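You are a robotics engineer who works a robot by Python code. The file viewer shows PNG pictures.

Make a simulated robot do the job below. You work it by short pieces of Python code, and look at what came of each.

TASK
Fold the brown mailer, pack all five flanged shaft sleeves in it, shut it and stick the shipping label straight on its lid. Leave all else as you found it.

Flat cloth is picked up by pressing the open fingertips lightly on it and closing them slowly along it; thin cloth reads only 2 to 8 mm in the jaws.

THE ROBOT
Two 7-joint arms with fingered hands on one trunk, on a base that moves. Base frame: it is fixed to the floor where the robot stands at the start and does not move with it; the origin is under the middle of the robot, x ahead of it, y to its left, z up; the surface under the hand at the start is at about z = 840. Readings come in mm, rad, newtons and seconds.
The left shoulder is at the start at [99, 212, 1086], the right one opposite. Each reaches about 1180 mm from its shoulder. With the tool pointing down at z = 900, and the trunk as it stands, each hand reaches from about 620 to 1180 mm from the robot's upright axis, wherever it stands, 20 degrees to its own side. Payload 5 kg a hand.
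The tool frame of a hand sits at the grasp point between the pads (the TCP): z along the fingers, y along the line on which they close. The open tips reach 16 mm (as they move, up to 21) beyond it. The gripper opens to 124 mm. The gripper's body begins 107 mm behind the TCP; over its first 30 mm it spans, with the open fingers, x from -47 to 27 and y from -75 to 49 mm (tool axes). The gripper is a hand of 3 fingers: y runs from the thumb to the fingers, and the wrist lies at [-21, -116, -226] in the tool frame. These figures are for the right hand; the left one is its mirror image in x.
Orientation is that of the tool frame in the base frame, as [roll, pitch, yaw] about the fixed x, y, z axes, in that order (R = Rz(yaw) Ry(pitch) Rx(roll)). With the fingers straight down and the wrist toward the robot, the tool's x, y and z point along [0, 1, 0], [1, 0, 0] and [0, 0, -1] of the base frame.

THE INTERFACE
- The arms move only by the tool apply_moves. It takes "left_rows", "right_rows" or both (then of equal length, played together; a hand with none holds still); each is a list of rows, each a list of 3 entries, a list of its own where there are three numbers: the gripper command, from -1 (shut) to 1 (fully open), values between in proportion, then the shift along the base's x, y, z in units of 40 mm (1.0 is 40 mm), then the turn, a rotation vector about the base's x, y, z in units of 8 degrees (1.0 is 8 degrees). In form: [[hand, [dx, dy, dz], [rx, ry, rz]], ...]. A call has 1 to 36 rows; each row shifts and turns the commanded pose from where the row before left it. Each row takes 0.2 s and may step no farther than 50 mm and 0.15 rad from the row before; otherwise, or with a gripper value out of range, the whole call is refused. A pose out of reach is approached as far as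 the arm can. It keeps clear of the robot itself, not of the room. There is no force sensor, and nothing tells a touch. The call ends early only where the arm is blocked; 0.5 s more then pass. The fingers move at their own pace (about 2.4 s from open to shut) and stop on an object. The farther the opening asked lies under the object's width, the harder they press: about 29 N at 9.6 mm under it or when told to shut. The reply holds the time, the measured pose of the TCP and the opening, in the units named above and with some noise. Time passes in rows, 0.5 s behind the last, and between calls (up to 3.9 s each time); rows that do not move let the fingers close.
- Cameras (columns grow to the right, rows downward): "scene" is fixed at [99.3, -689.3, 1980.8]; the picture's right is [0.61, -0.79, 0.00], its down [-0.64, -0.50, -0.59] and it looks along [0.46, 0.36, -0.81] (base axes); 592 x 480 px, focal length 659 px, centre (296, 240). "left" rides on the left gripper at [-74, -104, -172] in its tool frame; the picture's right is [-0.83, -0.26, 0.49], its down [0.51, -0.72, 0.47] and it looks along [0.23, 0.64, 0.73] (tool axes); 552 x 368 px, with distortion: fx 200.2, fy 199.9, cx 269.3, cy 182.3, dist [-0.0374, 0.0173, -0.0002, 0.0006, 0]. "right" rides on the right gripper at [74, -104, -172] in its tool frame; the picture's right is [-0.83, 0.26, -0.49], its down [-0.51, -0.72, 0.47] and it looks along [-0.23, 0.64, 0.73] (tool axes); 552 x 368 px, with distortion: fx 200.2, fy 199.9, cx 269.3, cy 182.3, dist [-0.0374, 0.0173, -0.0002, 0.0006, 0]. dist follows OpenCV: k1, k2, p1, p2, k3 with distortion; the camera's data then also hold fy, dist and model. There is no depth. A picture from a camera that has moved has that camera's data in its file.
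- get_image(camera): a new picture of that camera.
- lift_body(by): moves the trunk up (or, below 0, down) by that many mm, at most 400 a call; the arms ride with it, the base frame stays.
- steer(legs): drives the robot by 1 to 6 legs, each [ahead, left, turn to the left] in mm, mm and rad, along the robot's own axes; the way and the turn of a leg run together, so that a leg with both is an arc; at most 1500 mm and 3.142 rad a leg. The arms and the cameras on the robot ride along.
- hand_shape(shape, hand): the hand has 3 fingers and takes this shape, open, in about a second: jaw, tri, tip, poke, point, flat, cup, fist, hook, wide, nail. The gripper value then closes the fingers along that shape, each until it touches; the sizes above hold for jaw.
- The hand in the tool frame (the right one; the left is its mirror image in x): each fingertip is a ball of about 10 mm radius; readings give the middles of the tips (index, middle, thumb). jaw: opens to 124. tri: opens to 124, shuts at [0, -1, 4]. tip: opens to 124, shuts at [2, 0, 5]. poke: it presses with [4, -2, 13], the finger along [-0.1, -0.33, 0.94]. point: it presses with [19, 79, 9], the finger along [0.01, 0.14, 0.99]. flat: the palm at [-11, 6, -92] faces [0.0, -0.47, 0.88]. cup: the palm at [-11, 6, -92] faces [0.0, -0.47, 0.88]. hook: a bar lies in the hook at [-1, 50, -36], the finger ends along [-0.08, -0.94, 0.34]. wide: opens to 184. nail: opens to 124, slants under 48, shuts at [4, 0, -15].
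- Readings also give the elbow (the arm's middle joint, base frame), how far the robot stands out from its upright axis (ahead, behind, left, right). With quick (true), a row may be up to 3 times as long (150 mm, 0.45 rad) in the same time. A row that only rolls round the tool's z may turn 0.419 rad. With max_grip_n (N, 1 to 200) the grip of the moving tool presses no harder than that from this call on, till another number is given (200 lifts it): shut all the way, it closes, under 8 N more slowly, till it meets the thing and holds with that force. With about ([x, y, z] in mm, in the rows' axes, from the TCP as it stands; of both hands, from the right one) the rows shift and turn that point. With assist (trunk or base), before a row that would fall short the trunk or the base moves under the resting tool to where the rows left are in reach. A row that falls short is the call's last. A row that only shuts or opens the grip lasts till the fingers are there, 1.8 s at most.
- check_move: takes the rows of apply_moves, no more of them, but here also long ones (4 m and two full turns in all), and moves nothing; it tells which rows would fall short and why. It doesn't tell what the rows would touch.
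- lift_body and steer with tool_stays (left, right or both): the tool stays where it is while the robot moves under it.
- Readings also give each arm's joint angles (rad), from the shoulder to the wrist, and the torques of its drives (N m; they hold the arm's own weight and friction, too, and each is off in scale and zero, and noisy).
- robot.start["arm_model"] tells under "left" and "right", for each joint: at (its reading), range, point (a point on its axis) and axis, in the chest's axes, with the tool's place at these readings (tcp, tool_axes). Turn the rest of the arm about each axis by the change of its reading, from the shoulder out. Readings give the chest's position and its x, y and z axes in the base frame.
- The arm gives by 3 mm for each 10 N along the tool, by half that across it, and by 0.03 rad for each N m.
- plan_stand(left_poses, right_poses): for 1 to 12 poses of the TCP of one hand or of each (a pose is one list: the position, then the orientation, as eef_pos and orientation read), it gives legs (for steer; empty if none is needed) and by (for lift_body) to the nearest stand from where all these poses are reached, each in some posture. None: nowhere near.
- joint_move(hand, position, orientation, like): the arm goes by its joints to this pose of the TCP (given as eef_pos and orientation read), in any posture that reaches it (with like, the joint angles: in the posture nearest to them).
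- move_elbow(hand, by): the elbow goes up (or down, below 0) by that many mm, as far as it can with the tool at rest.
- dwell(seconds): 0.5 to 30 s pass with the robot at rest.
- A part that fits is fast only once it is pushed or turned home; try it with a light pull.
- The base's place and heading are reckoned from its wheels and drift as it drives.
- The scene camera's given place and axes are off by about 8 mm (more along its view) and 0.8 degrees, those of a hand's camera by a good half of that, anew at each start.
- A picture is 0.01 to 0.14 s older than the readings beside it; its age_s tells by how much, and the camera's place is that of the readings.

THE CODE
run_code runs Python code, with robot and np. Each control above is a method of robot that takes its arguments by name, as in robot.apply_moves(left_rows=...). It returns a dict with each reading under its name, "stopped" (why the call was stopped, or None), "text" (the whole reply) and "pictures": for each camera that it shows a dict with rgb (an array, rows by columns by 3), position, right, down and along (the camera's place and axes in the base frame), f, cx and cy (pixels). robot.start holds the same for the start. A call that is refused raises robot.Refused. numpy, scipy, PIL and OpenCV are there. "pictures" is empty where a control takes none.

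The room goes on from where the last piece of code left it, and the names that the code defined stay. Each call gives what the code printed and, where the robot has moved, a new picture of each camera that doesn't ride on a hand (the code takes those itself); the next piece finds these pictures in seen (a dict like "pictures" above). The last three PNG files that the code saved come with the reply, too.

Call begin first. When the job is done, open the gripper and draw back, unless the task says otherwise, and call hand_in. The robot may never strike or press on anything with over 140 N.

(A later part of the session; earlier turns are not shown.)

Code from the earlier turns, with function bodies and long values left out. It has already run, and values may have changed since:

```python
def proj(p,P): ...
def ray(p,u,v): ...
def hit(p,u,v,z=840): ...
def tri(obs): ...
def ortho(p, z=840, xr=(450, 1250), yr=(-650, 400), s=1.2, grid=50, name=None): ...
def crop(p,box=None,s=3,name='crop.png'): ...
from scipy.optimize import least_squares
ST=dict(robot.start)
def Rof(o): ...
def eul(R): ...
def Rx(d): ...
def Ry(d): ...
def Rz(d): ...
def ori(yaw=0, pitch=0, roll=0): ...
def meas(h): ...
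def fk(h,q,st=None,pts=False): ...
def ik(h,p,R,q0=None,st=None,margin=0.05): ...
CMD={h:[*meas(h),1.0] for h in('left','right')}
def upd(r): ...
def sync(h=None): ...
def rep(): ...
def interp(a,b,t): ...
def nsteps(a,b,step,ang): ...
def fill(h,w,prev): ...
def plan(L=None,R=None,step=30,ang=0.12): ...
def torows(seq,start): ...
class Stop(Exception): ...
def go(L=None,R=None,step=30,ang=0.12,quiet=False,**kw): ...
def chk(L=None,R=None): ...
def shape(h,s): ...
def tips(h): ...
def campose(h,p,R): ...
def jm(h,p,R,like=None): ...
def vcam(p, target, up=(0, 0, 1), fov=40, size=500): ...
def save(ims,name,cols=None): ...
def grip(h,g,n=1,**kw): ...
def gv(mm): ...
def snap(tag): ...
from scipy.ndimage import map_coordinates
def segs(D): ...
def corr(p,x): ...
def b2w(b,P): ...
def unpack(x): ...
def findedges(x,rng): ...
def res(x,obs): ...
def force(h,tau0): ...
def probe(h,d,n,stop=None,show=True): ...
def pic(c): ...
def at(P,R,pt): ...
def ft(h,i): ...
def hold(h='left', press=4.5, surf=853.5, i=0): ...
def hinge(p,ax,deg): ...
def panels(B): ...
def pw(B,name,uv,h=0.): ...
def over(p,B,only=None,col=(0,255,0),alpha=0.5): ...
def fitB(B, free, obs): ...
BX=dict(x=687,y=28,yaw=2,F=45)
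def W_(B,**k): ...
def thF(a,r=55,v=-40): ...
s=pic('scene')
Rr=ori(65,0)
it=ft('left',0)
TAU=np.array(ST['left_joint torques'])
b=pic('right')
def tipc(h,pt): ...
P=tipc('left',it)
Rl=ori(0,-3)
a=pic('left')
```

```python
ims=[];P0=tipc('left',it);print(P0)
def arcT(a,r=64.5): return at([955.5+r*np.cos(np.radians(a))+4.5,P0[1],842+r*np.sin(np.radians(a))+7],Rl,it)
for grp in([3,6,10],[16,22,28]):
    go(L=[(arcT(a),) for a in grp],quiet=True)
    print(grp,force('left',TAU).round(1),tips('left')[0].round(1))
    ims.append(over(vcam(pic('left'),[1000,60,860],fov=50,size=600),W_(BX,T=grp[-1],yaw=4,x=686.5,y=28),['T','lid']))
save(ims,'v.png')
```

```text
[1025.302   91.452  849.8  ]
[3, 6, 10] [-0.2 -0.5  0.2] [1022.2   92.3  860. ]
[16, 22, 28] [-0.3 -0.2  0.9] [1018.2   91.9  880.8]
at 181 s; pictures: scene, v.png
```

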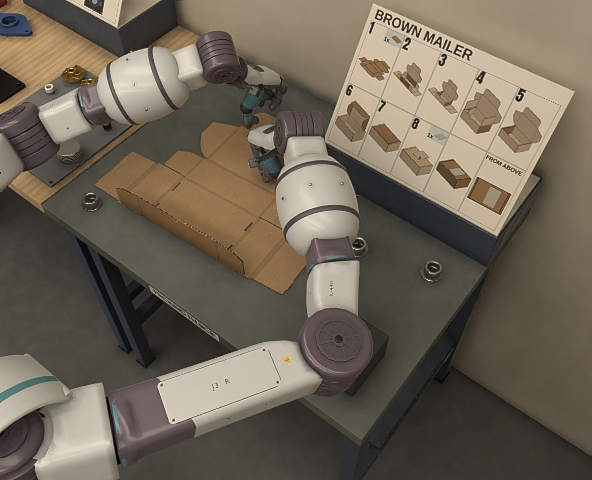

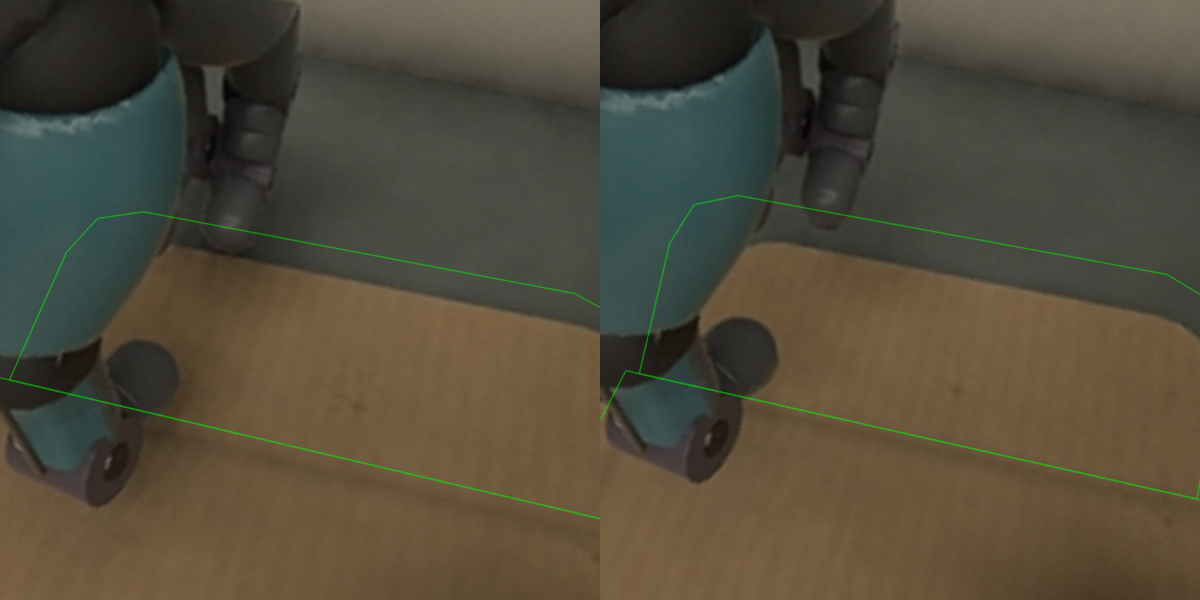

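```python
def freeedges(names):
    E=[]
    pl0=panels(dict(x=0,y=0,yaw=0))
    for n in names:
        pl=np.array(pl0[n][1],float);c=pl.mean(0)
        idx=range(len(pl)-1)
        if n=='F': idx=[1,6]
        for i in idx:
            a,b=pl[i],pl[i+1];L=np.linalg.norm(b-a)
            if L<18: continue
            t=(b-a)/L;nn=np.array([t[1],-t[0]]);nn*=np.sign(nn@((a+b)/2-c))
            for s in np.arange(5,L-4,8): E.append((n,a+t*s,t,nn))
    return E
def autofit(B,pics,free=('x','y','yaw'),names=('IL','IR','wL','wR','T','eBL','eBR'),rngs=(14,7,5)):
    E=freeedges(names);B=dict(B)
    def w(pn,n,uv): T=pn[n][0];uv=np.atleast_2d(uv);return np.c_[uv,np.full(len(uv),1.)]@T[:3,:3].T+T[:3,3]
    for rng in rngs:
        obs=[];pn=panels(B);ts=np.arange(-rng,rng+.01,0.25)
        for p in pics:
            im=p['rgb'].astype(float);br=im[...,0]-im[...,2]
            for n,a,t,nn in E:
                uv=proj(p,w(pn,n,a+ts[:,None]*nn))
                if uv.min()<2 or uv[:,0].max()>im.shape[1]-3 or uv[:,1].max()>im.shape[0]-3:continue
                v=map_coordinates(br,[uv[:,1],uv[:,0]],order=1);g=map_coordinates(im[...,0],[uv[:,1],uv[:,0]],order=1)
                hi,lo=v[:6].mean(),v[-6:].mean()
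                if hi<42 or lo>25 or lo<0 or hi-lo<30 or not(50<g[-3:].mean()<115):continue
                m=(g[:6].mean()+g[-6:].mean())/2;k=np.where((g[:-1]>=m)&(g[1:]<m))[0]
                if len(k)!=1:continue
                obs.append((p,n,a,t,uv[k[0]]))
        def f(x):
            b=dict(B);b.update(zip(free,x));pn=panels(b);r=[]
            for p,n,a,t,px in obs:
                q=proj(p,w(pn,n,[a,a+t]));d=q[1]-q[0];d/=np.linalg.norm(d);e=px-q[0];r.append(e[0]*d[1]-e[1]*d[0])
            return np.r_[r,(x-np.array([B.get(k,0.) for k in free]))*0.02]
        s=least_squares(f,np.array([B.get(k,0.) for k in free],float),loss='soft_l1',f_scale=0.7,max_nfev=12);B.update(zip(free,[round(float(v),1) for v in s.x]))
    print('fit',{k:B[k] for k in free},'n',len(obs),'med',np.median(abs(s.fun)).round(2));return B
go(R=[(CMD['right'][0]+[0,0,25],)],L=[(CMD['left'][0]+[0,30,30],)],step=10,quiet=True)
s=pic('scene');a=pic('left');b=pic('right')
BX=autofit(W_(BX,yaw=5,x=686,y=25),[s,a,b])
save([over(vcam(s,[760,20,850],fov=27,size=900),BX),over(vcam(a,[980,30,850],fov=80,size=900),BX)],'s.png')
```

```text
fit {'x': 682.5, 'y': 21.6, 'yaw': 3.8} n 207 med 0.55
at 183 s; pictures: scene, s.png
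```

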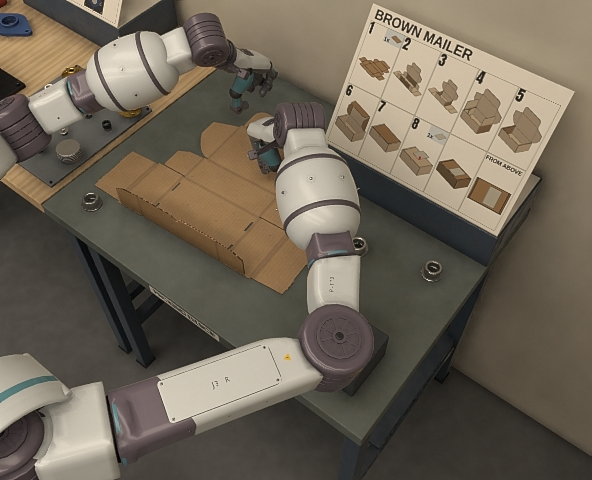

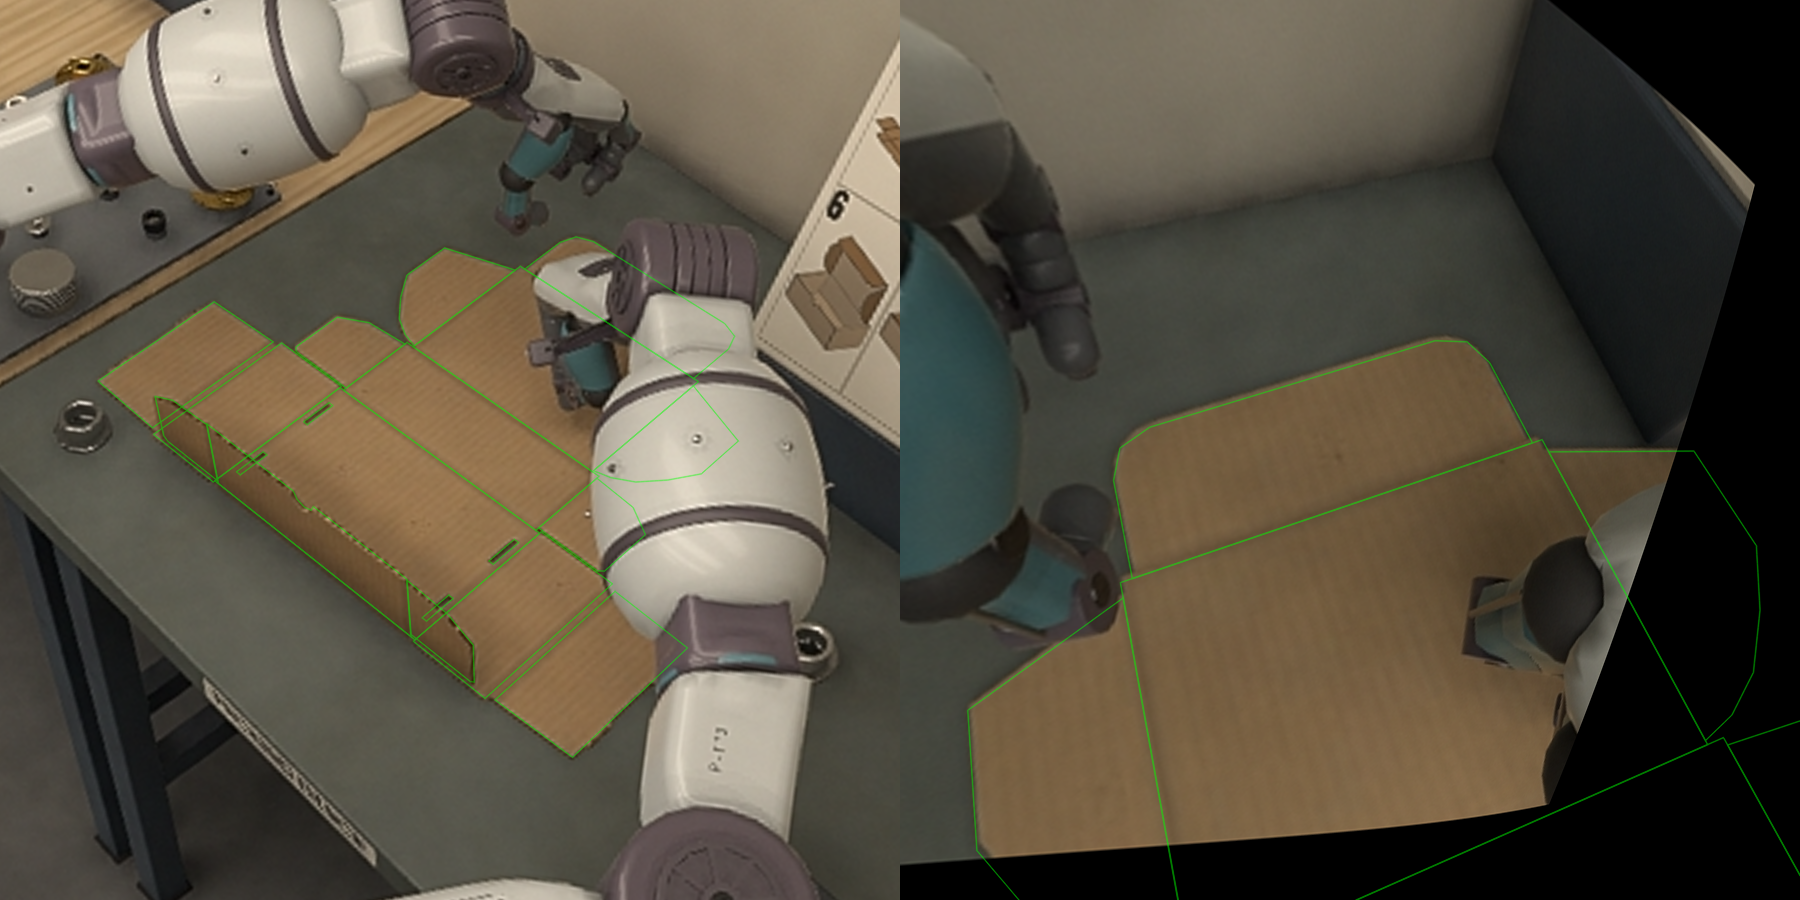

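```python
go(R=[(CMD['right'][0]+[-10,-20,50],)],quiet=True)
shape('right','jaw');grip('right',gv(50),3);print(ST['right_fingertips'])
Rr=ori(90,0)
go(R=[(pw(BX,'lid',(158,-18),35),Rr)],quiet=True)
def hold3(h,press=7,surf=853):
    K=h[0].upper();t=CMD[h][0]+np.array(ST[h+'_fingertips'])@CMD[h][1].T
    low=[t[0,2],t[2,2]]+([t[1,2]] if ST[h+'_shape'] in('jaw','tri') else [])
    go(**{K:[(CMD[h][0]+[0,0,surf+5-min(low)],)]},step=10,quiet=True)
    tau0=np.array(ST[h+'_joint torques'])
    go(**{K:[(CMD[h][0]+[0,0,-5-press],)]},step=2.5,quiet=True)
    print('hold F',force(h,tau0).round(1),tips(h).round(1).tolist());return tau0
TH=hold3('right',9)
Rl=ori(5,-3)
go(L=[(at(pw(BX,'T',(358,20),45),Rl,it),Rl),(at(pw(BX,'T',(358,20),15),Rl,it),Rl)],step=15,quiet=True)
go(L=[(at(pw(BX,'T',(358,20),11),Rl,it),Rl)],step=3)
TAU=np.array(ST['left_joint torques'])
probe('left',(0,0,-1.2),9,stop=lambda p,F,t:F[2]>3)
a=pic('left');s=pic('scene');BX=autofit(BX,[a,s])
save([over(vcam(a,[1010,60,850],fov=60,size=600),BX)],'v.png')
```

```text
right jaw 113.9 [[7.9, 64.8, 6.1], [-16.3, 64.5, 5.9], [0.6, -68.7, 2.8]]
[[8.9, 33.6, 4.8], [-16.2, 32.6, 4.8], [-0.1, -35.4, 2.9]]
hold F [ 0.7 -2.1 17. ] [[834.4, 47.0, 853.0], [857.8, 49.2, 853.7], [841.6, -21.7, 855.1]]
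L [1006.5   66.2  840.2] err [ 1.3  0.9 -1.8] ang [-0.   0.2  0.1] open 45.1 q [ 1.92  0.32 -1.08  1.13  0.74 -1.38  0.78]
R [841.6  13.  858.9] err [ 0.3 -1.1 10.1] ang [0.1 0.  0. ] open 50.5 q [ 2.    0.46 -1.25  1.31  1.79 -1.28 -0.8 ]
cmd [1005.2   65.3  840.8] err [ 0.4  1.3 -1.3] F [-0.6  0.1  0.7] tip [1039.4   65.1  852. ] [972.8  61.2 857.3] [-4.5, 32.8, -14.3]
cmd [1005.2   65.3  839.6] err [ 1.2  0.8 -2.8] F [-0.5  0.2  0.6] tip [1040.2   64.6  849.3] [973.5  60.6 854.5] [-4.5, 32.8, -14.3]
cmd [1005.2   65.3  838.4] err [ 0.5  1.1 -1.6] F [ 0.  -0.1  0.7] tip [1039.5   64.9  849.3] [972.8  60.9 854.5] [-4.5, 32.8, -14.3]
cmd [1005.2   65.3  837.2] err [ 0.5  1.  -0.7] F [-0.1 -0.3  2. ] tip [1040.2   66.3  848.9] [972.8  60.9 854.2] [-3.0, 33.7, -14.2]
cmd [1005.2   65.3  836. ] err [0.9 1.  0.5] F [ 0.1 -0.1  4.1] tip [1038.9   66.2  849.7] [973.2  60.9 854.1] [-3.0, 32.0, -14.8]
fit {'x': 682.3, 'y': 21.4, 'yaw': 3.9} n 97 med 0.35
at 197 s; pictures: scene, v.png
```

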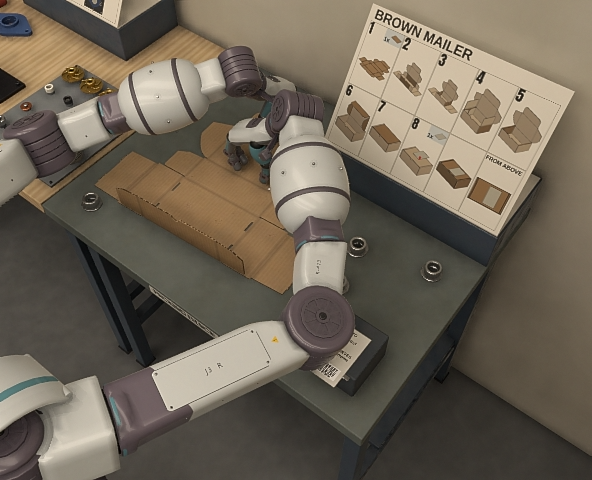

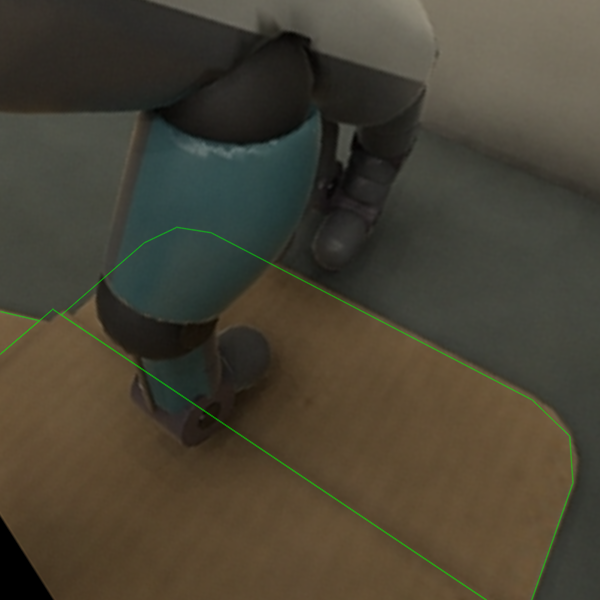

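```python
P=tipc('left',it);Rl=ori(5,-4);go(L=[(at(P+[-3,0,0.3],Rl,it),Rl)],quiet=True)
probe('left',(-2.5,-0.17,0),9,stop=lambda p,F,t:F[0]>9)
P0=tipc('left',it);Pm=tips('left')[0];print(P0,Pm)
cx=Pm[0]-5-67.5;r0=P0[0]-5-cx;print(cx,r0)
def arcT(a,r): return at([cx+r*np.cos(np.radians(a))+5,P0[1]-0.07*r*(1-np.cos(np.radians(a))),842+r*np.sin(np.radians(a))+7],Rl,it)
ims=[]
for grp in([1,4,8],[14,20,26]):
    go(L=[(arcT(a,r0),) for a in grp],quiet=True)
    print(grp,force('left',TAU).round(1),tips('left')[0].round(1))
    ims.append(over(vcam(pic('left'),[1000,40,860],fov=50,size=600),W_(BX,T=grp[-1]),['T','lid']))
save(ims,'v.png')
```

```text
cmd [999.5  65.1 836.9] err [ 1.6  1.6 -0.5] F [ 0.2 -0.2 -0.4] tip [1035.4   67.   849.5] [968.4  61.3 854.4] [-2.8, 33.3, -15.2]
cmd [997.   64.9 836.9] err [ 2.2  2.7 -0.3] F [-0.3  0.7 -0.4] tip [1032.3   68.3  850. ] [966.5  62.2 854.6] [-2.3, 32.1, -15.4]
cmd [994.5  64.8 836.9] err [2.6 1.2 1.3] F [0.4 0.4 0.1] tip [1030.4   65.9  850.8] [964.4  60.6 856.2] [-3.1, 32.3, -14.6]
cmd [992.   64.6 836.9] err [1.9 0.8 0.8] F [ 1.8 -1.  -1.2] tip [1028.9   65.8  850.5] [961.3  60.  855.8] [-2.8, 34.0, -15.0]
cmd [989.5  64.4 836.9] err [1.8 1.6 2.1] F [ 4.6 -0.  -0.7] tip [1027.5   66.2  850.6] [958.6  60.6 857. ] [-3.1, 35.3, -13.8]
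cmd [987.   64.3 836.9] err [3.5 2.2 1.2] F [ 8.7  0.7 -1.5] tip [1026.7   66.7  849.6] [957.8  61.  856.1] [-3.1, 35.3, -13.8]
cmd [984.5  64.1 836.9] err [4.1 3.4 0.6] F [ 9.2  1.9 -1.5] tip [1024.1   67.6  848.6] [956.   62.  855.6] [-3.2, 34.6, -13.4]
[1017.887   64.092  848.3  ] [1024.148   67.573  848.603]
951.6481536547603 61.239293985793665
[1, 4, 8] [10.8  2.7 -1. ] [1021.3   69.2  855.6]
[14, 20, 26] [10.   2.5  0.9] [1014.4   68.4  875. ]
at 205 s; pictures: scene, v.png
```

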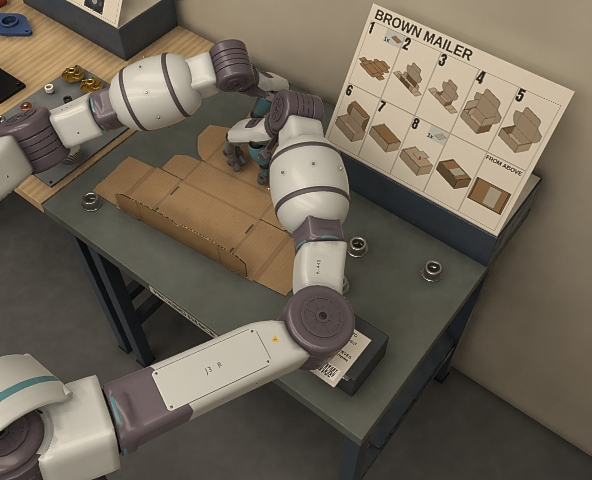

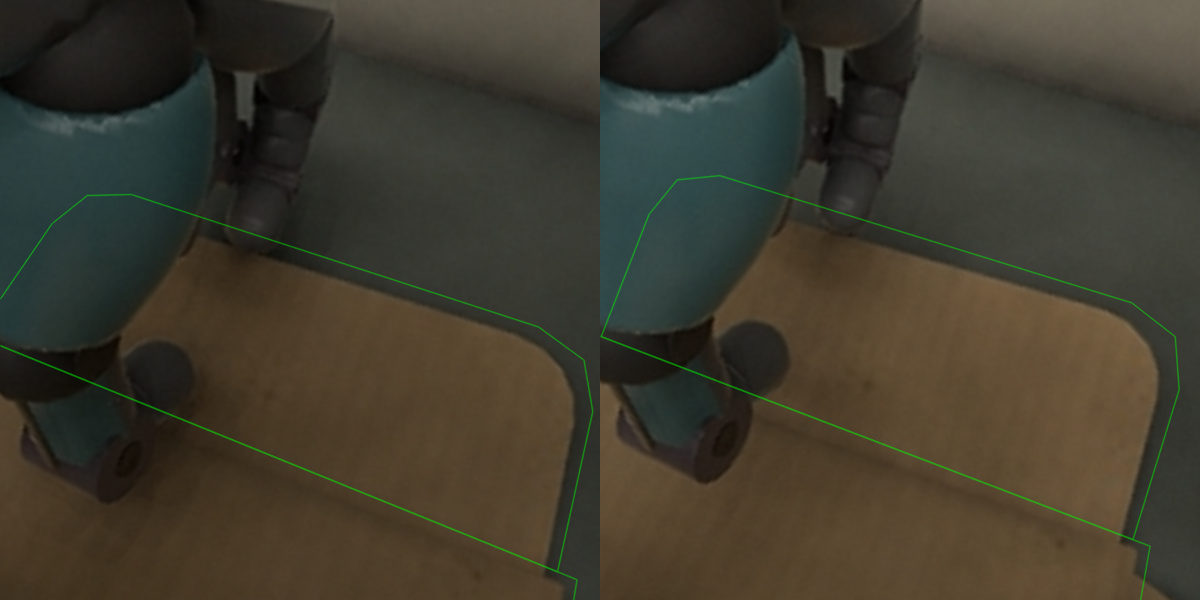

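```python
ims=[]
for grp in([33,40,47,54],[61,68,75]):
    go(L=[(arcT(a,r0+0.03*(a-26)),) for a in grp],quiet=True)
    print(grp,force('left',TAU).round(1),tips('left')[0].round(1))
    ims.append(over(vcam(pic('left'),[980,40,870],fov=55,size=600),W_(BX,T=grp[-1],x=675),['T','lid']))
go(L=[(CMD['left'][0]+[5,0,10],),(CMD['left'][0]+[10,0,45],)],step=10,quiet=True)
go(R=[(CMD['right'][0]+[0,0,25],),(CMD['right'][0]+[-60,-30,110],)],step=15,quiet=True)
a=pic('left');s=pic('scene');b=pic('right');BX=autofit(W_(BX,x=676,T=48),[a,s,b],free=('x','y','yaw','T'))
ims.append(over(vcam(a,[980,40,870],fov=55,size=600),BX))
save(ims,'v.png');save([over(vcam(s,[760,20,850],fov=27,size=900),BX)],'s.png')
```

```text
[33, 40, 47, 54] [-1.  -0.6  1.3] [993.1  64.  898.7]
[61, 68, 75] [-1.1 -0.7  1.6] [973.2  62.3 911.4]
fit {'x': 674.5, 'y': 14.6, 'yaw': 5.8, 'T': 57.9} n 193 med 0.21
at 212 s; pictures: scene, v.png, s.png
```

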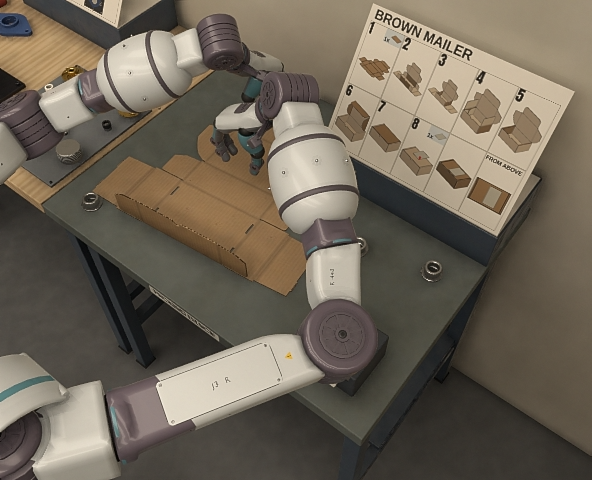

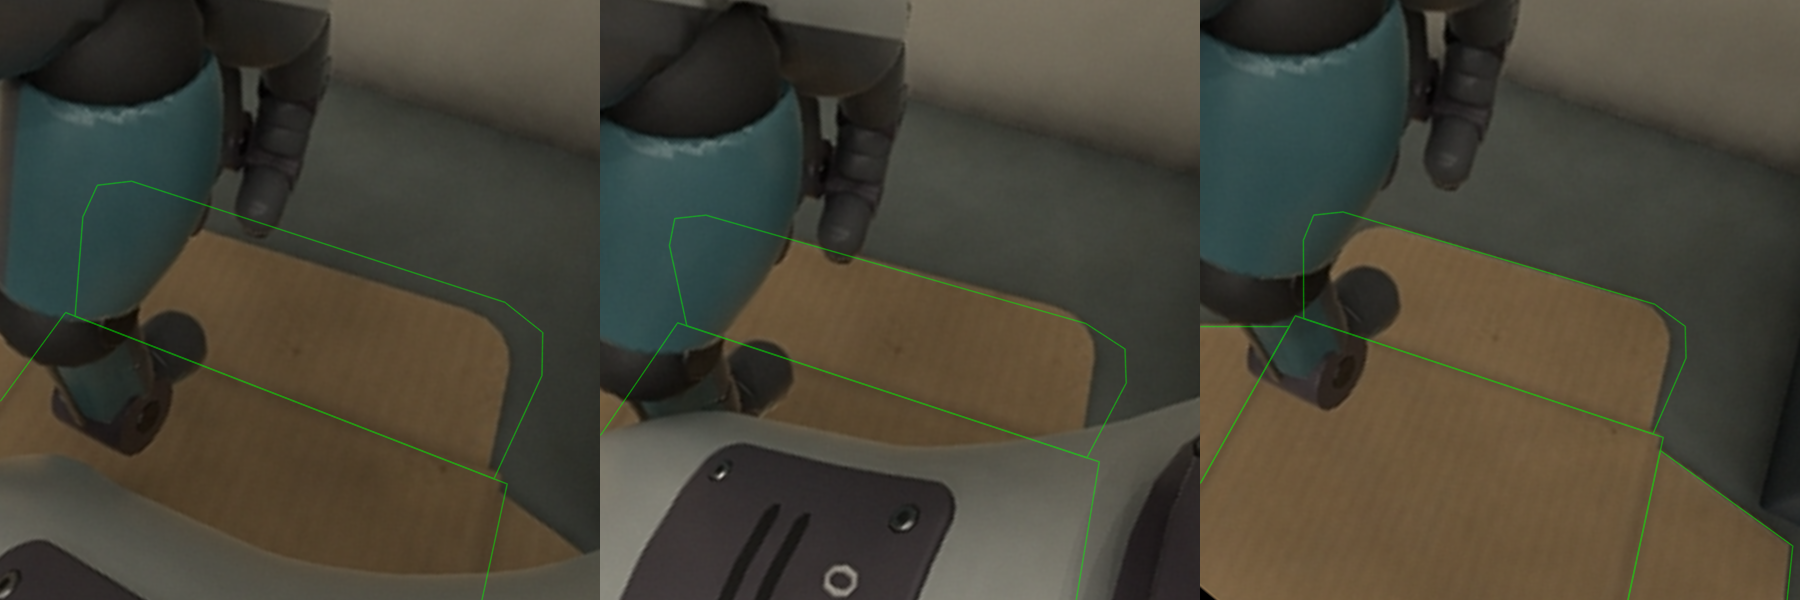

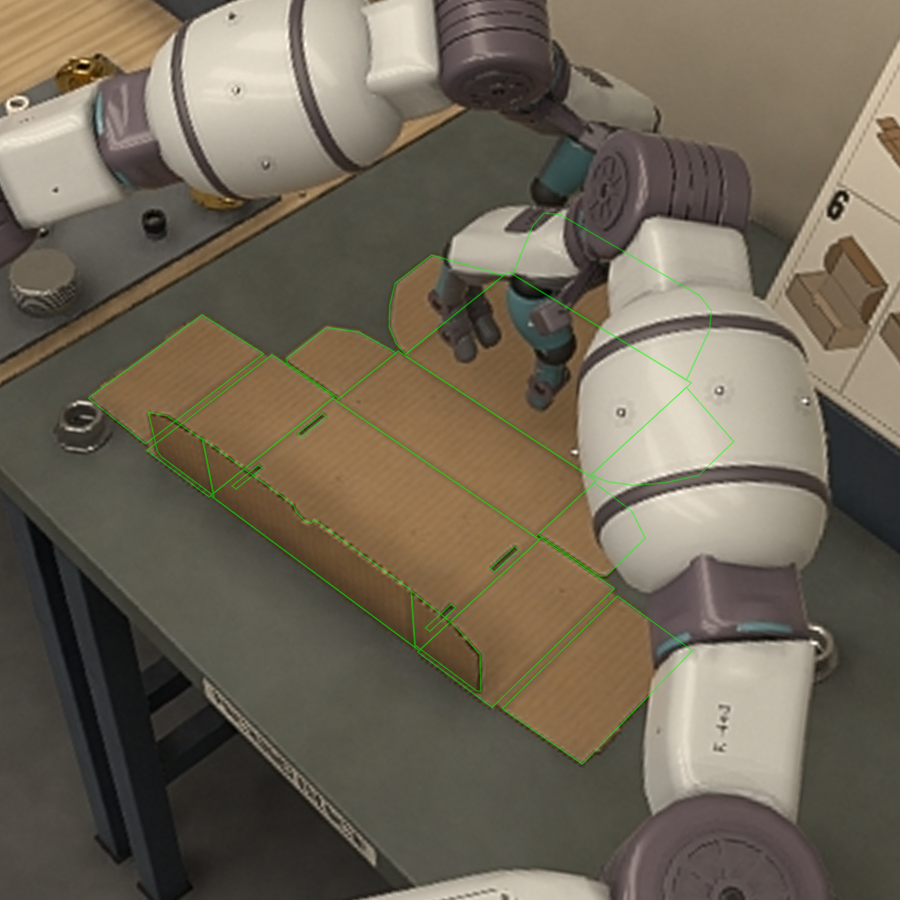

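```python
BX['T']=52
go(L=[(CMD['left'][0]+[10,60,40],)],quiet=True)
Rr=ori(90+BX['yaw']-5,0)
grip('right',gv(70),2)
go(R=[(pw(BX,'bot',(5,-20),120),Rr),(pw(BX,'bot',(5,-20),35),Rr)],quiet=True)
TH=hold3('right',4)
def dragto(h,B,x,y,yaw,step=8):
    dR=Rz(yaw-B['yaw']);c0=np.array([B['x'],B['y'],0]);c1=np.array([x,y,0])
    go(**{h[0].upper():[(c1+dR@(CMD[h][0]-c0),dR@CMD[h][1])]},step=step,ang=0.03,quiet=True)
    return W_(B,x=x,y=y,yaw=yaw)
BX=dragto('right',BX,690,20,0)
go(R=[(CMD['right'][0]+[0,0,-5],)],step=2.5,quiet=True);print(force('right',TH))
shape('left','jaw');grip('left',gv(50),2)
a=pic('left');s=pic('scene');b=pic('right');BX=autofit(BX,[a,s,b],names=('IL','IR','wL','wR','eBL','eBR'))
save([over(vcam(s,[760,20,850],fov=27,size=800),BX),over(vcam(a,[980,40,870],fov=70,size=800),BX)],'s.png')
```

```text
hold F [-0.8  0.3  5.9] [[674.1, 37.5, 854.5], [699.3, 38.0, 854.5], [684.2, -51.0, 855.7]]
[-1.352 -2.096 14.733]
left jaw 111.9 [[-7.6, 69.5, 3.4], [16.5, 64.0, 5.8], [-0.5, -69.4, 2.7]]
fit {'x': 680.6, 'y': 15.0, 'yaw': 3.9} n 22 med 0.15
at 224 s; pictures: scene, s.png
```

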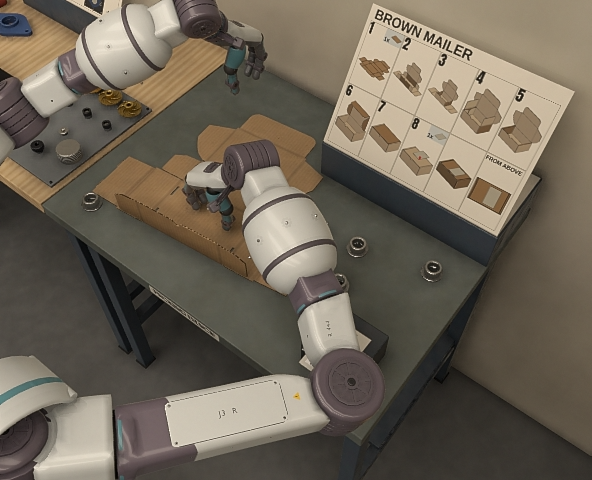

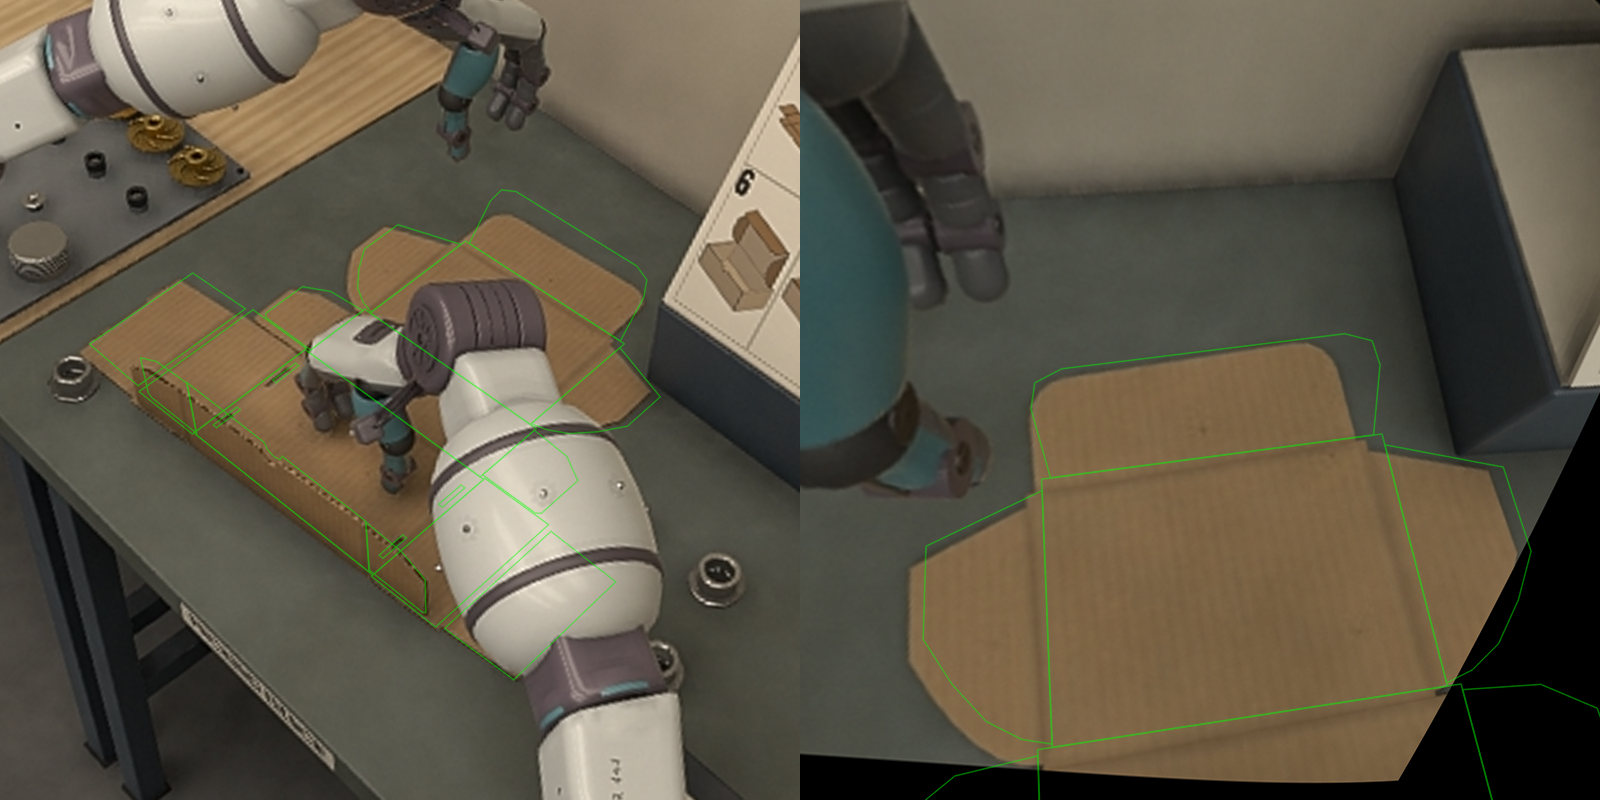

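```python
BX=autofit(W_(BX,x=674.5,y=14.6,yaw=5.8,T=20),[a,s,b],names=('IL','IR','wL','wR','eBL','eBR'))
BX=autofit(BX,[a,s],free=('T',),names=('T',))
save([over(vcam(s,[760,20,850],fov=27,size=800),BX),over(vcam(a,[980,40,870],fov=70,size=800),BX)],'s.png');rep();print(ST['right_fingertips'])
```

```text
fit {'x': 674.1, 'y': 15.0, 'yaw': 5.6} n 128 med 0.34
fit {'T': 0.7} n 56 med 0.4
L [959.4 125.1 983. ] err [-0.1  4.3 -0.2] ang [ 0.  -0.   0.1] open 49.7 q [ 2.04  0.44 -1.    1.3   0.86 -1.6   0.74]
R [695.5  -2.5 858.9] err [ 0.5 -2.5 10. ] ang [ 0.3  0.1 -0.1] open 67.6 q [ 1.94  0.69 -1.24  1.84  1.67 -1.17 -0.41]
[[7.7, 43.8, 4.7], [-15.4, 45.4, 3.6], [-0.6, -45.3, 3.0]]
at 224 s; pictures: s.png
```

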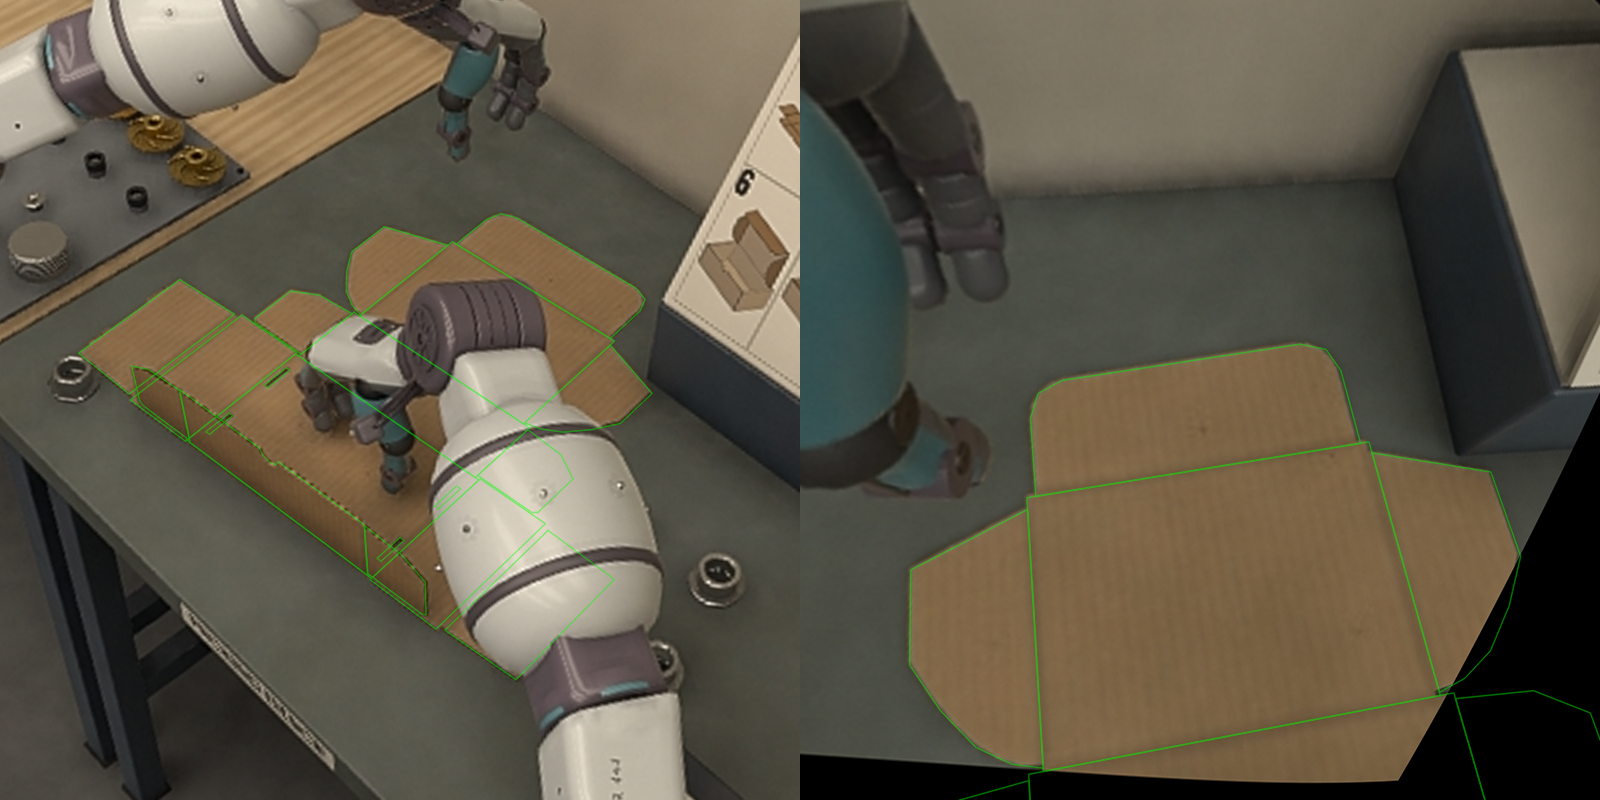

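```python
BX['T']=0
go(R=[(CMD['right'][0]+[0,0,45],)],step=15,quiet=True)
shape('left','nail');grip('left',gv(45),3);it=ft('left',0);print(ST['left_fingertips'])
Rr=ori(88,0)
go(R=[(pw(BX,'lid',(160,-30),40),Rr)],quiet=True)
TH=hold3('right',15)
Rl=ori(-3,-4)
go(L=[(at(pw(BX,'T',(358,15),60),Rl,it),Rl),(at(pw(BX,'T',(358,15),15),Rl,it),Rl)],step=20,quiet=True)
go(L=[(at(pw(BX,'T',(358,15),11),Rl,it),Rl)],step=3,quiet=True)
TAU=np.array(ST['left_joint torques'])
probe('left',(0,0,-1.2),9,stop=lambda p,F,t:F[2]>6)
probe('left',(-2.5,-0.25,0),10,stop=lambda p,F,t:F[0]>14)
a=pic('left');s=pic('scene');BX=autofit(BX,[a,s])
save([over(vcam(a,[1010,60,850],fov=40,size=600),BX)],'v.png')
```

```text
left nail 120.1 [[0.4, 67.8, 3.2], [12.7, -3.9, -54.8], [0.9, -72.3, 2.5]]
[[-2.6, 31.5, -14.7], [13.3, -4.6, -57.5], [-2.8, -33.4, -16.2]]
hold F [ 1.   0.7 23.7] [[831.8, 43.5, 854.8], [855.0, 42.4, 855.2], [836.3, -45.6, 855.4]]
cmd [996.7  69.2 840.3] err [ 2.5  2.4 -0. ] F [-0.1 -0.2  0.7] tip [1031.4   67.2  852.8] [966.9  70.6 858.8] [-2.6, 31.5, -14.7]
cmd [996.7  69.2 839.1] err [ 1.4  2.3 -1.7] F [-0.2  0.1  0.2] tip [1030.4   67.2  849.8] [965.8  70.4 855.9] [-2.6, 31.5, -14.7]
cmd [996.7  69.2 837.9] err [ 1.2  2.1 -0.2] F [-0.1  0.4  1. ] tip [1030.2   67.   850.1] [965.6  70.2 856.2] [-2.6, 31.5, -14.7]
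cmd [996.7  69.2 836.7] err [0.7 1.9 1.2] F [0.5 0.  3.9] tip [1029.6   66.8  850.5] [965.   70.  856.2] [-2.6, 31.5, -14.7]
cmd [996.7  69.2 835.5] err [0.8 1.8 2.3] F [ 1.2 -0.2  4.6] tip [1029.7   66.8  850.5] [965.1  69.9 856.1] [-2.6, 31.5, -14.7]
cmd [996.7  69.2 834.3] err [1.  1.8 3.2] F [ 0.8 -0.2  6.1] tip [1029.9   66.7  850.2] [965.3  70.  855.7] [-2.6, 31.5, -14.7]
cmd [994.2  68.9 834.3] err [1.9 1.8 2.3] F [2.6 0.6 0.1] tip [1029.6   65.7  850.2] [963.6  69.6 854.8] [-3.3, 32.8, -15.6]
cmd [991.7  68.7 834.3] err [1.9 1.4 3. ] F [ 1.9 -0.2  0.1] tip [1027.1   65.1  850.9] [961.1  69.  855.5] [-3.3, 32.8, -15.6]
cmd [989.2  68.4 834.3] err [1.1 1.7 3.1] F [ 2.3 -0.3  1.9] tip [1023.7   65.1  851.1] [957.8  69.  855.5] [-3.3, 32.8, -15.6]
cmd [986.7  68.2 834.3] err [1.9 1.8 2.7] F [ 2.9 -0.1  1.2] tip [1021.5   65.5  850.1] [956.1  68.9 855.1] [-2.8, 32.3, -15.0]
cmd [984.2  67.9 834.3] err [2.7 2.1 3.3] F [ 3.2 -0.4  0.5] tip [1020.7   65.1  851. ] [954.4  69.  855.8] [-3.2, 33.1, -15.4]
cmd [981.7  67.7 834.3] err [2.1 3.1 4.7] F [ 3.8 -0.4  1.4] tip [1018.4   66.5  851.4] [951.3  69.7 857.1] [-2.6, 34.0, -14.3]
cmd [979.2  67.4 834.3] err [3.5 2.2 4.2] F [ 8.6 -1.3  0.5] tip [1018.7   64.8  850.8] [950.2  68.5 856.5] [-3.0, 35.5, -14.3]
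cmd [976.7  67.2 834.3] err [5.9 2.9 3.7] F [12.1  0.5  0.4] tip [1018.7   65.4  850.2] [950.1  68.9 856.1] [-3.0, 35.5, -14.3]
cmd [974.2  66.9 834.3] err [6.4 4.1 3.6] F [15.1  1.1  0.2] tip [1016.7   66.4  850.1] [948.1  69.7 856. ] [-3.0, 35.5, -14.3]
fit {'x': 672.0, 'y': 13.0, 'yaw': 6.5} n 92 med 0.28
at 247 s; pictures: scene, v.png
```

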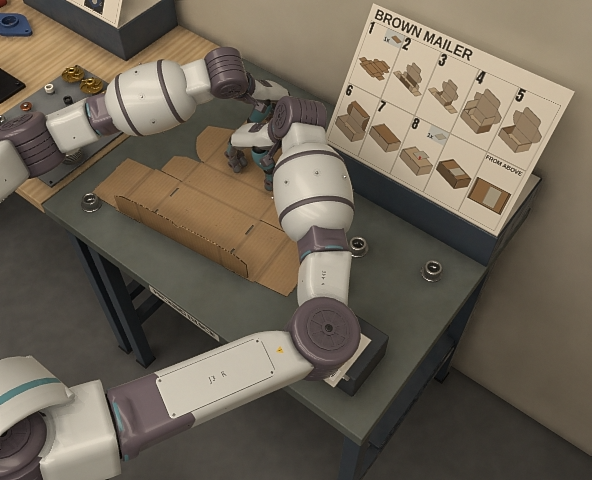

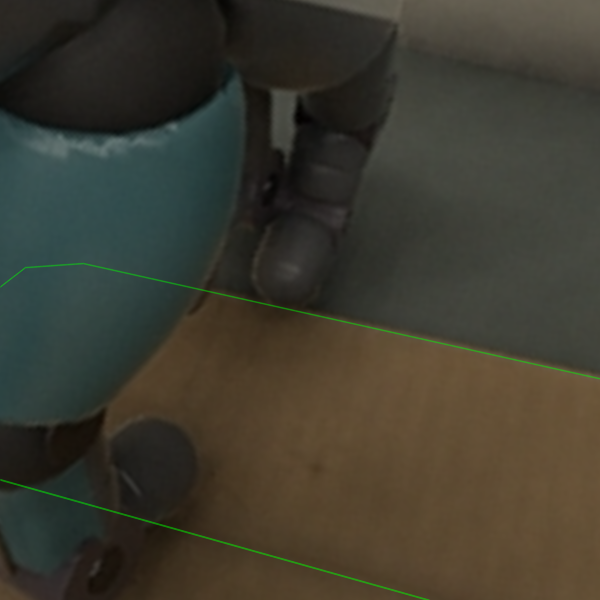

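```python
def arcT(a,r): return at(pw(W_(BX,T=a),'T',(275.6+r,15))+[5.6,0,6],Rl,it)
print(CMD['left'][0],arcT(0,58))
ims=[]
for grp in([0,4,9,16,24,32,40,48],[56,64,72,80]):
    go(L=[(arcT(a,58.5+0.025*a),) for a in grp],quiet=True)
    print(grp,force('left',TAU).round(1),tips('left')[0].round(1),(meas('left')[0]-CMD['left'][0]).round(1))
    ims.append(over(vcam(pic('left'),[970,30,870],fov=60,size=600),W_(BX,T=grp[-1]),['T','lid']))
save(ims,'v.png')
```

```text
[974.16   66.908 834.333] [975.089  69.963 836.533]
[0, 4, 9, 16, 24, 32, 40, 48] [9.7 2.8 7.3] [988.8  66.7 901.6] [3.9 4.  3.9]
[56, 64, 72, 80] [3.9 1.6 8.2] [960.1  63.5 912.8] [1.7 4.1 3.8]
at 251 s; pictures: scene, v.png
```

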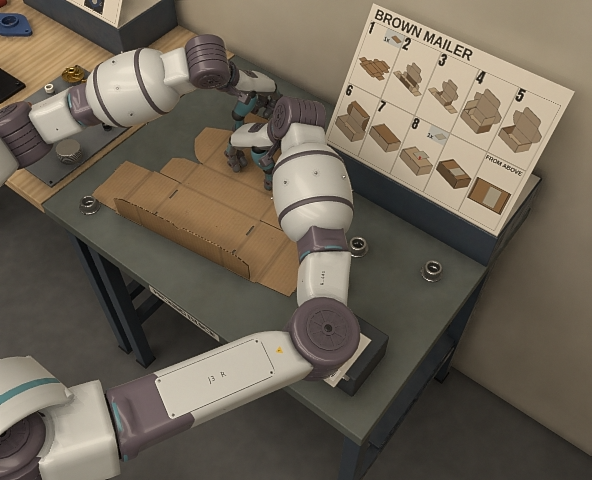

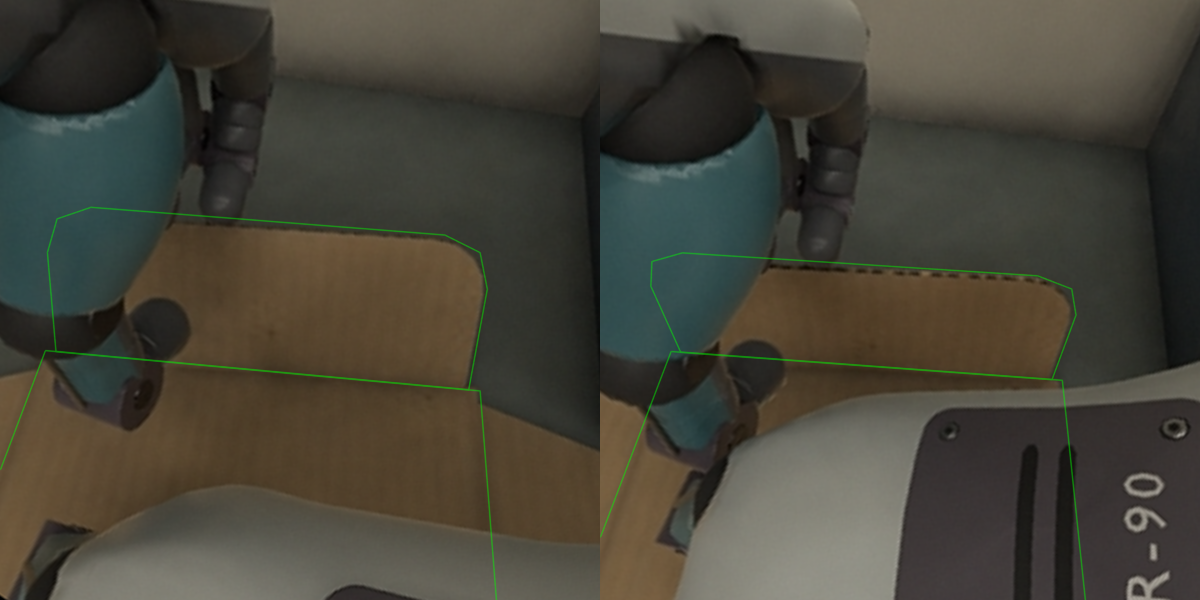

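```python
go(L=[(CMD['left'][0]+[4,0,12],),(CMD['left'][0]+[20,20,60],)],step=10,quiet=True)
go(R=[(CMD['right'][0]+[0,0,35],),(CMD['right'][0]+[-100,-60,130],)],step=20,quiet=True)
go(L=[([960,200,1000],ori(-50,0))],quiet=True)
shape('left','jaw');grip('left',gv(50),2)
a=pic('left');s=pic('scene');b=pic('right');BX=autofit(W_(BX,T=52),[a,s,b],names=('IL','IR','wL','wR','eBL','eBR'))
BX=autofit(BX,[a,s],free=('T',),names=('T',))
save([over(vcam(s,[760,20,850],fov=27,size=800),BX),over(vcam(a,[920,40,870],fov=70,size=800),BX)],'s.png')
```

```text
left jaw 117.9 [[-7.1, 68.6, 4.9], [13.9, 66.4, 4.7], [-0.9, -72.6, 3.3]]
fit {'x': 669.2, 'y': 8.8, 'yaw': 7.4} n 218 med 0.26
fit {'T': 46.6} n 30 med 0.13
at 261 s; pictures: scene, s.png
```

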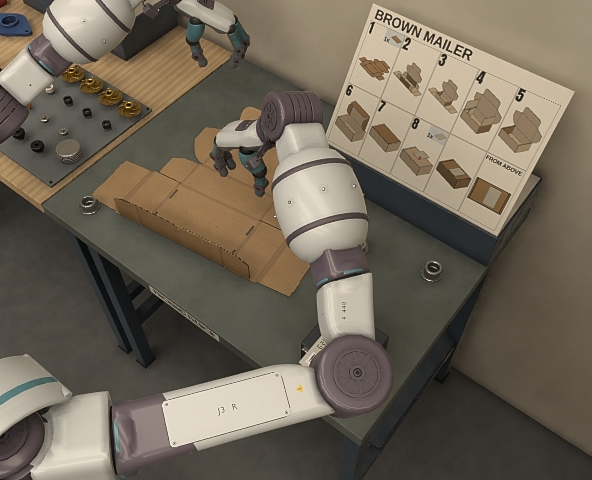

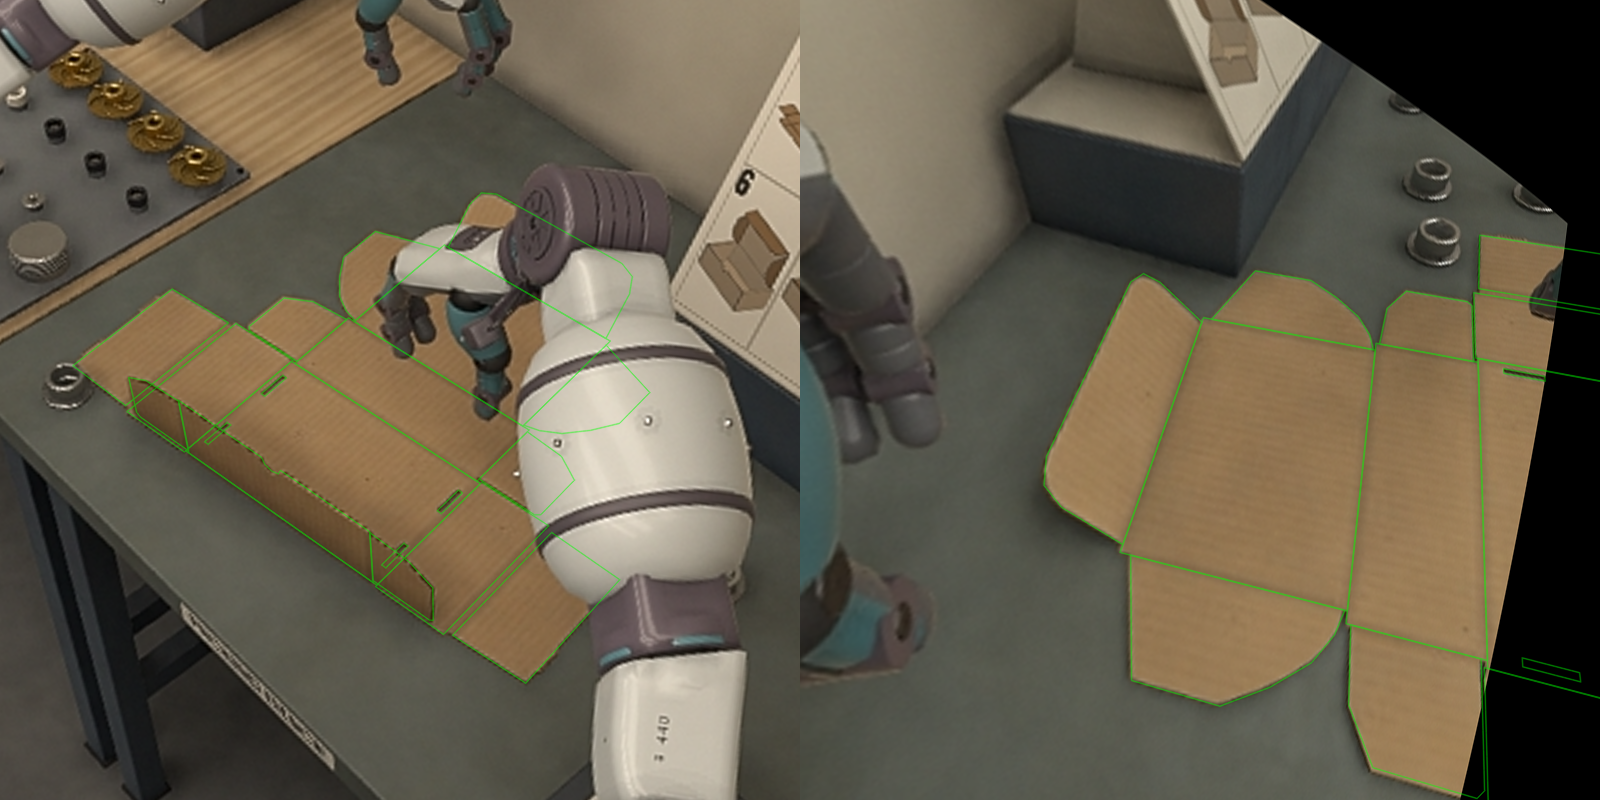

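```python
grip('left',gv(32),2)
Rl=ori(BX['yaw'],-28);pp=np.array([-1,0,3.])
W=[(at(pw(BX,'T',(275.6+120,10)),Rl,pp),Rl),(at(pw(BX,'T',(275.6+48,10)),Rl,pp),Rl)]
chk(L=W)
go(L=W[:1],quiet=True);go(L=W[1:],step=12)
a=pic('left');b=pic('right')
grip('left',-1,2,max_grip_n=12);print(ST['left_opening'],ST['left_fingertips'])
a2=pic('left');s=pic('scene')
T=pw(BX,'T',(320,10))
save([over(vcam(a,T,fov=60,size=600),BX),over(vcam(a2,T,fov=60,size=600),BX),over(vcam(s,T,fov=12,size=600),BX)],'v.png')
```

```text
left hand would fall short: row 1 (row 1: the arm is stretched; short by 16.0 mm and 0.105 rad; another posture of the arm reaches the last pose; with assist the robot looks for a place from which the rows are in reach)
left fingertips at the last pose, as now bent (base frame): [[996.0, 56.0, 863.0], [994.0, 80.0, 863.0], [950.0, 58.0, 889.0]]
L [966.8  75.5 885.3] err [-8.4 15.9  4.8] ang [-1.1 -2.6 -5.7] open 30.3 q [ 2.07  0.23 -1.07  0.85  1.06 -1.64  0.55]
R [736.2 -60.1 974.3] err [-0.1 -0.9  0.9] ang [-0.3  0.  -0.2] open 72.3 q [ 2.08  0.7  -1.16  1.69  1.86 -1.36 -0.56]
5.3 [[-8.6, 13.3, 3.7], [15.6, 12.4, 4.2], [-0.5, -7.1, 1.6]]
at 269 s; pictures: scene, v.png
```

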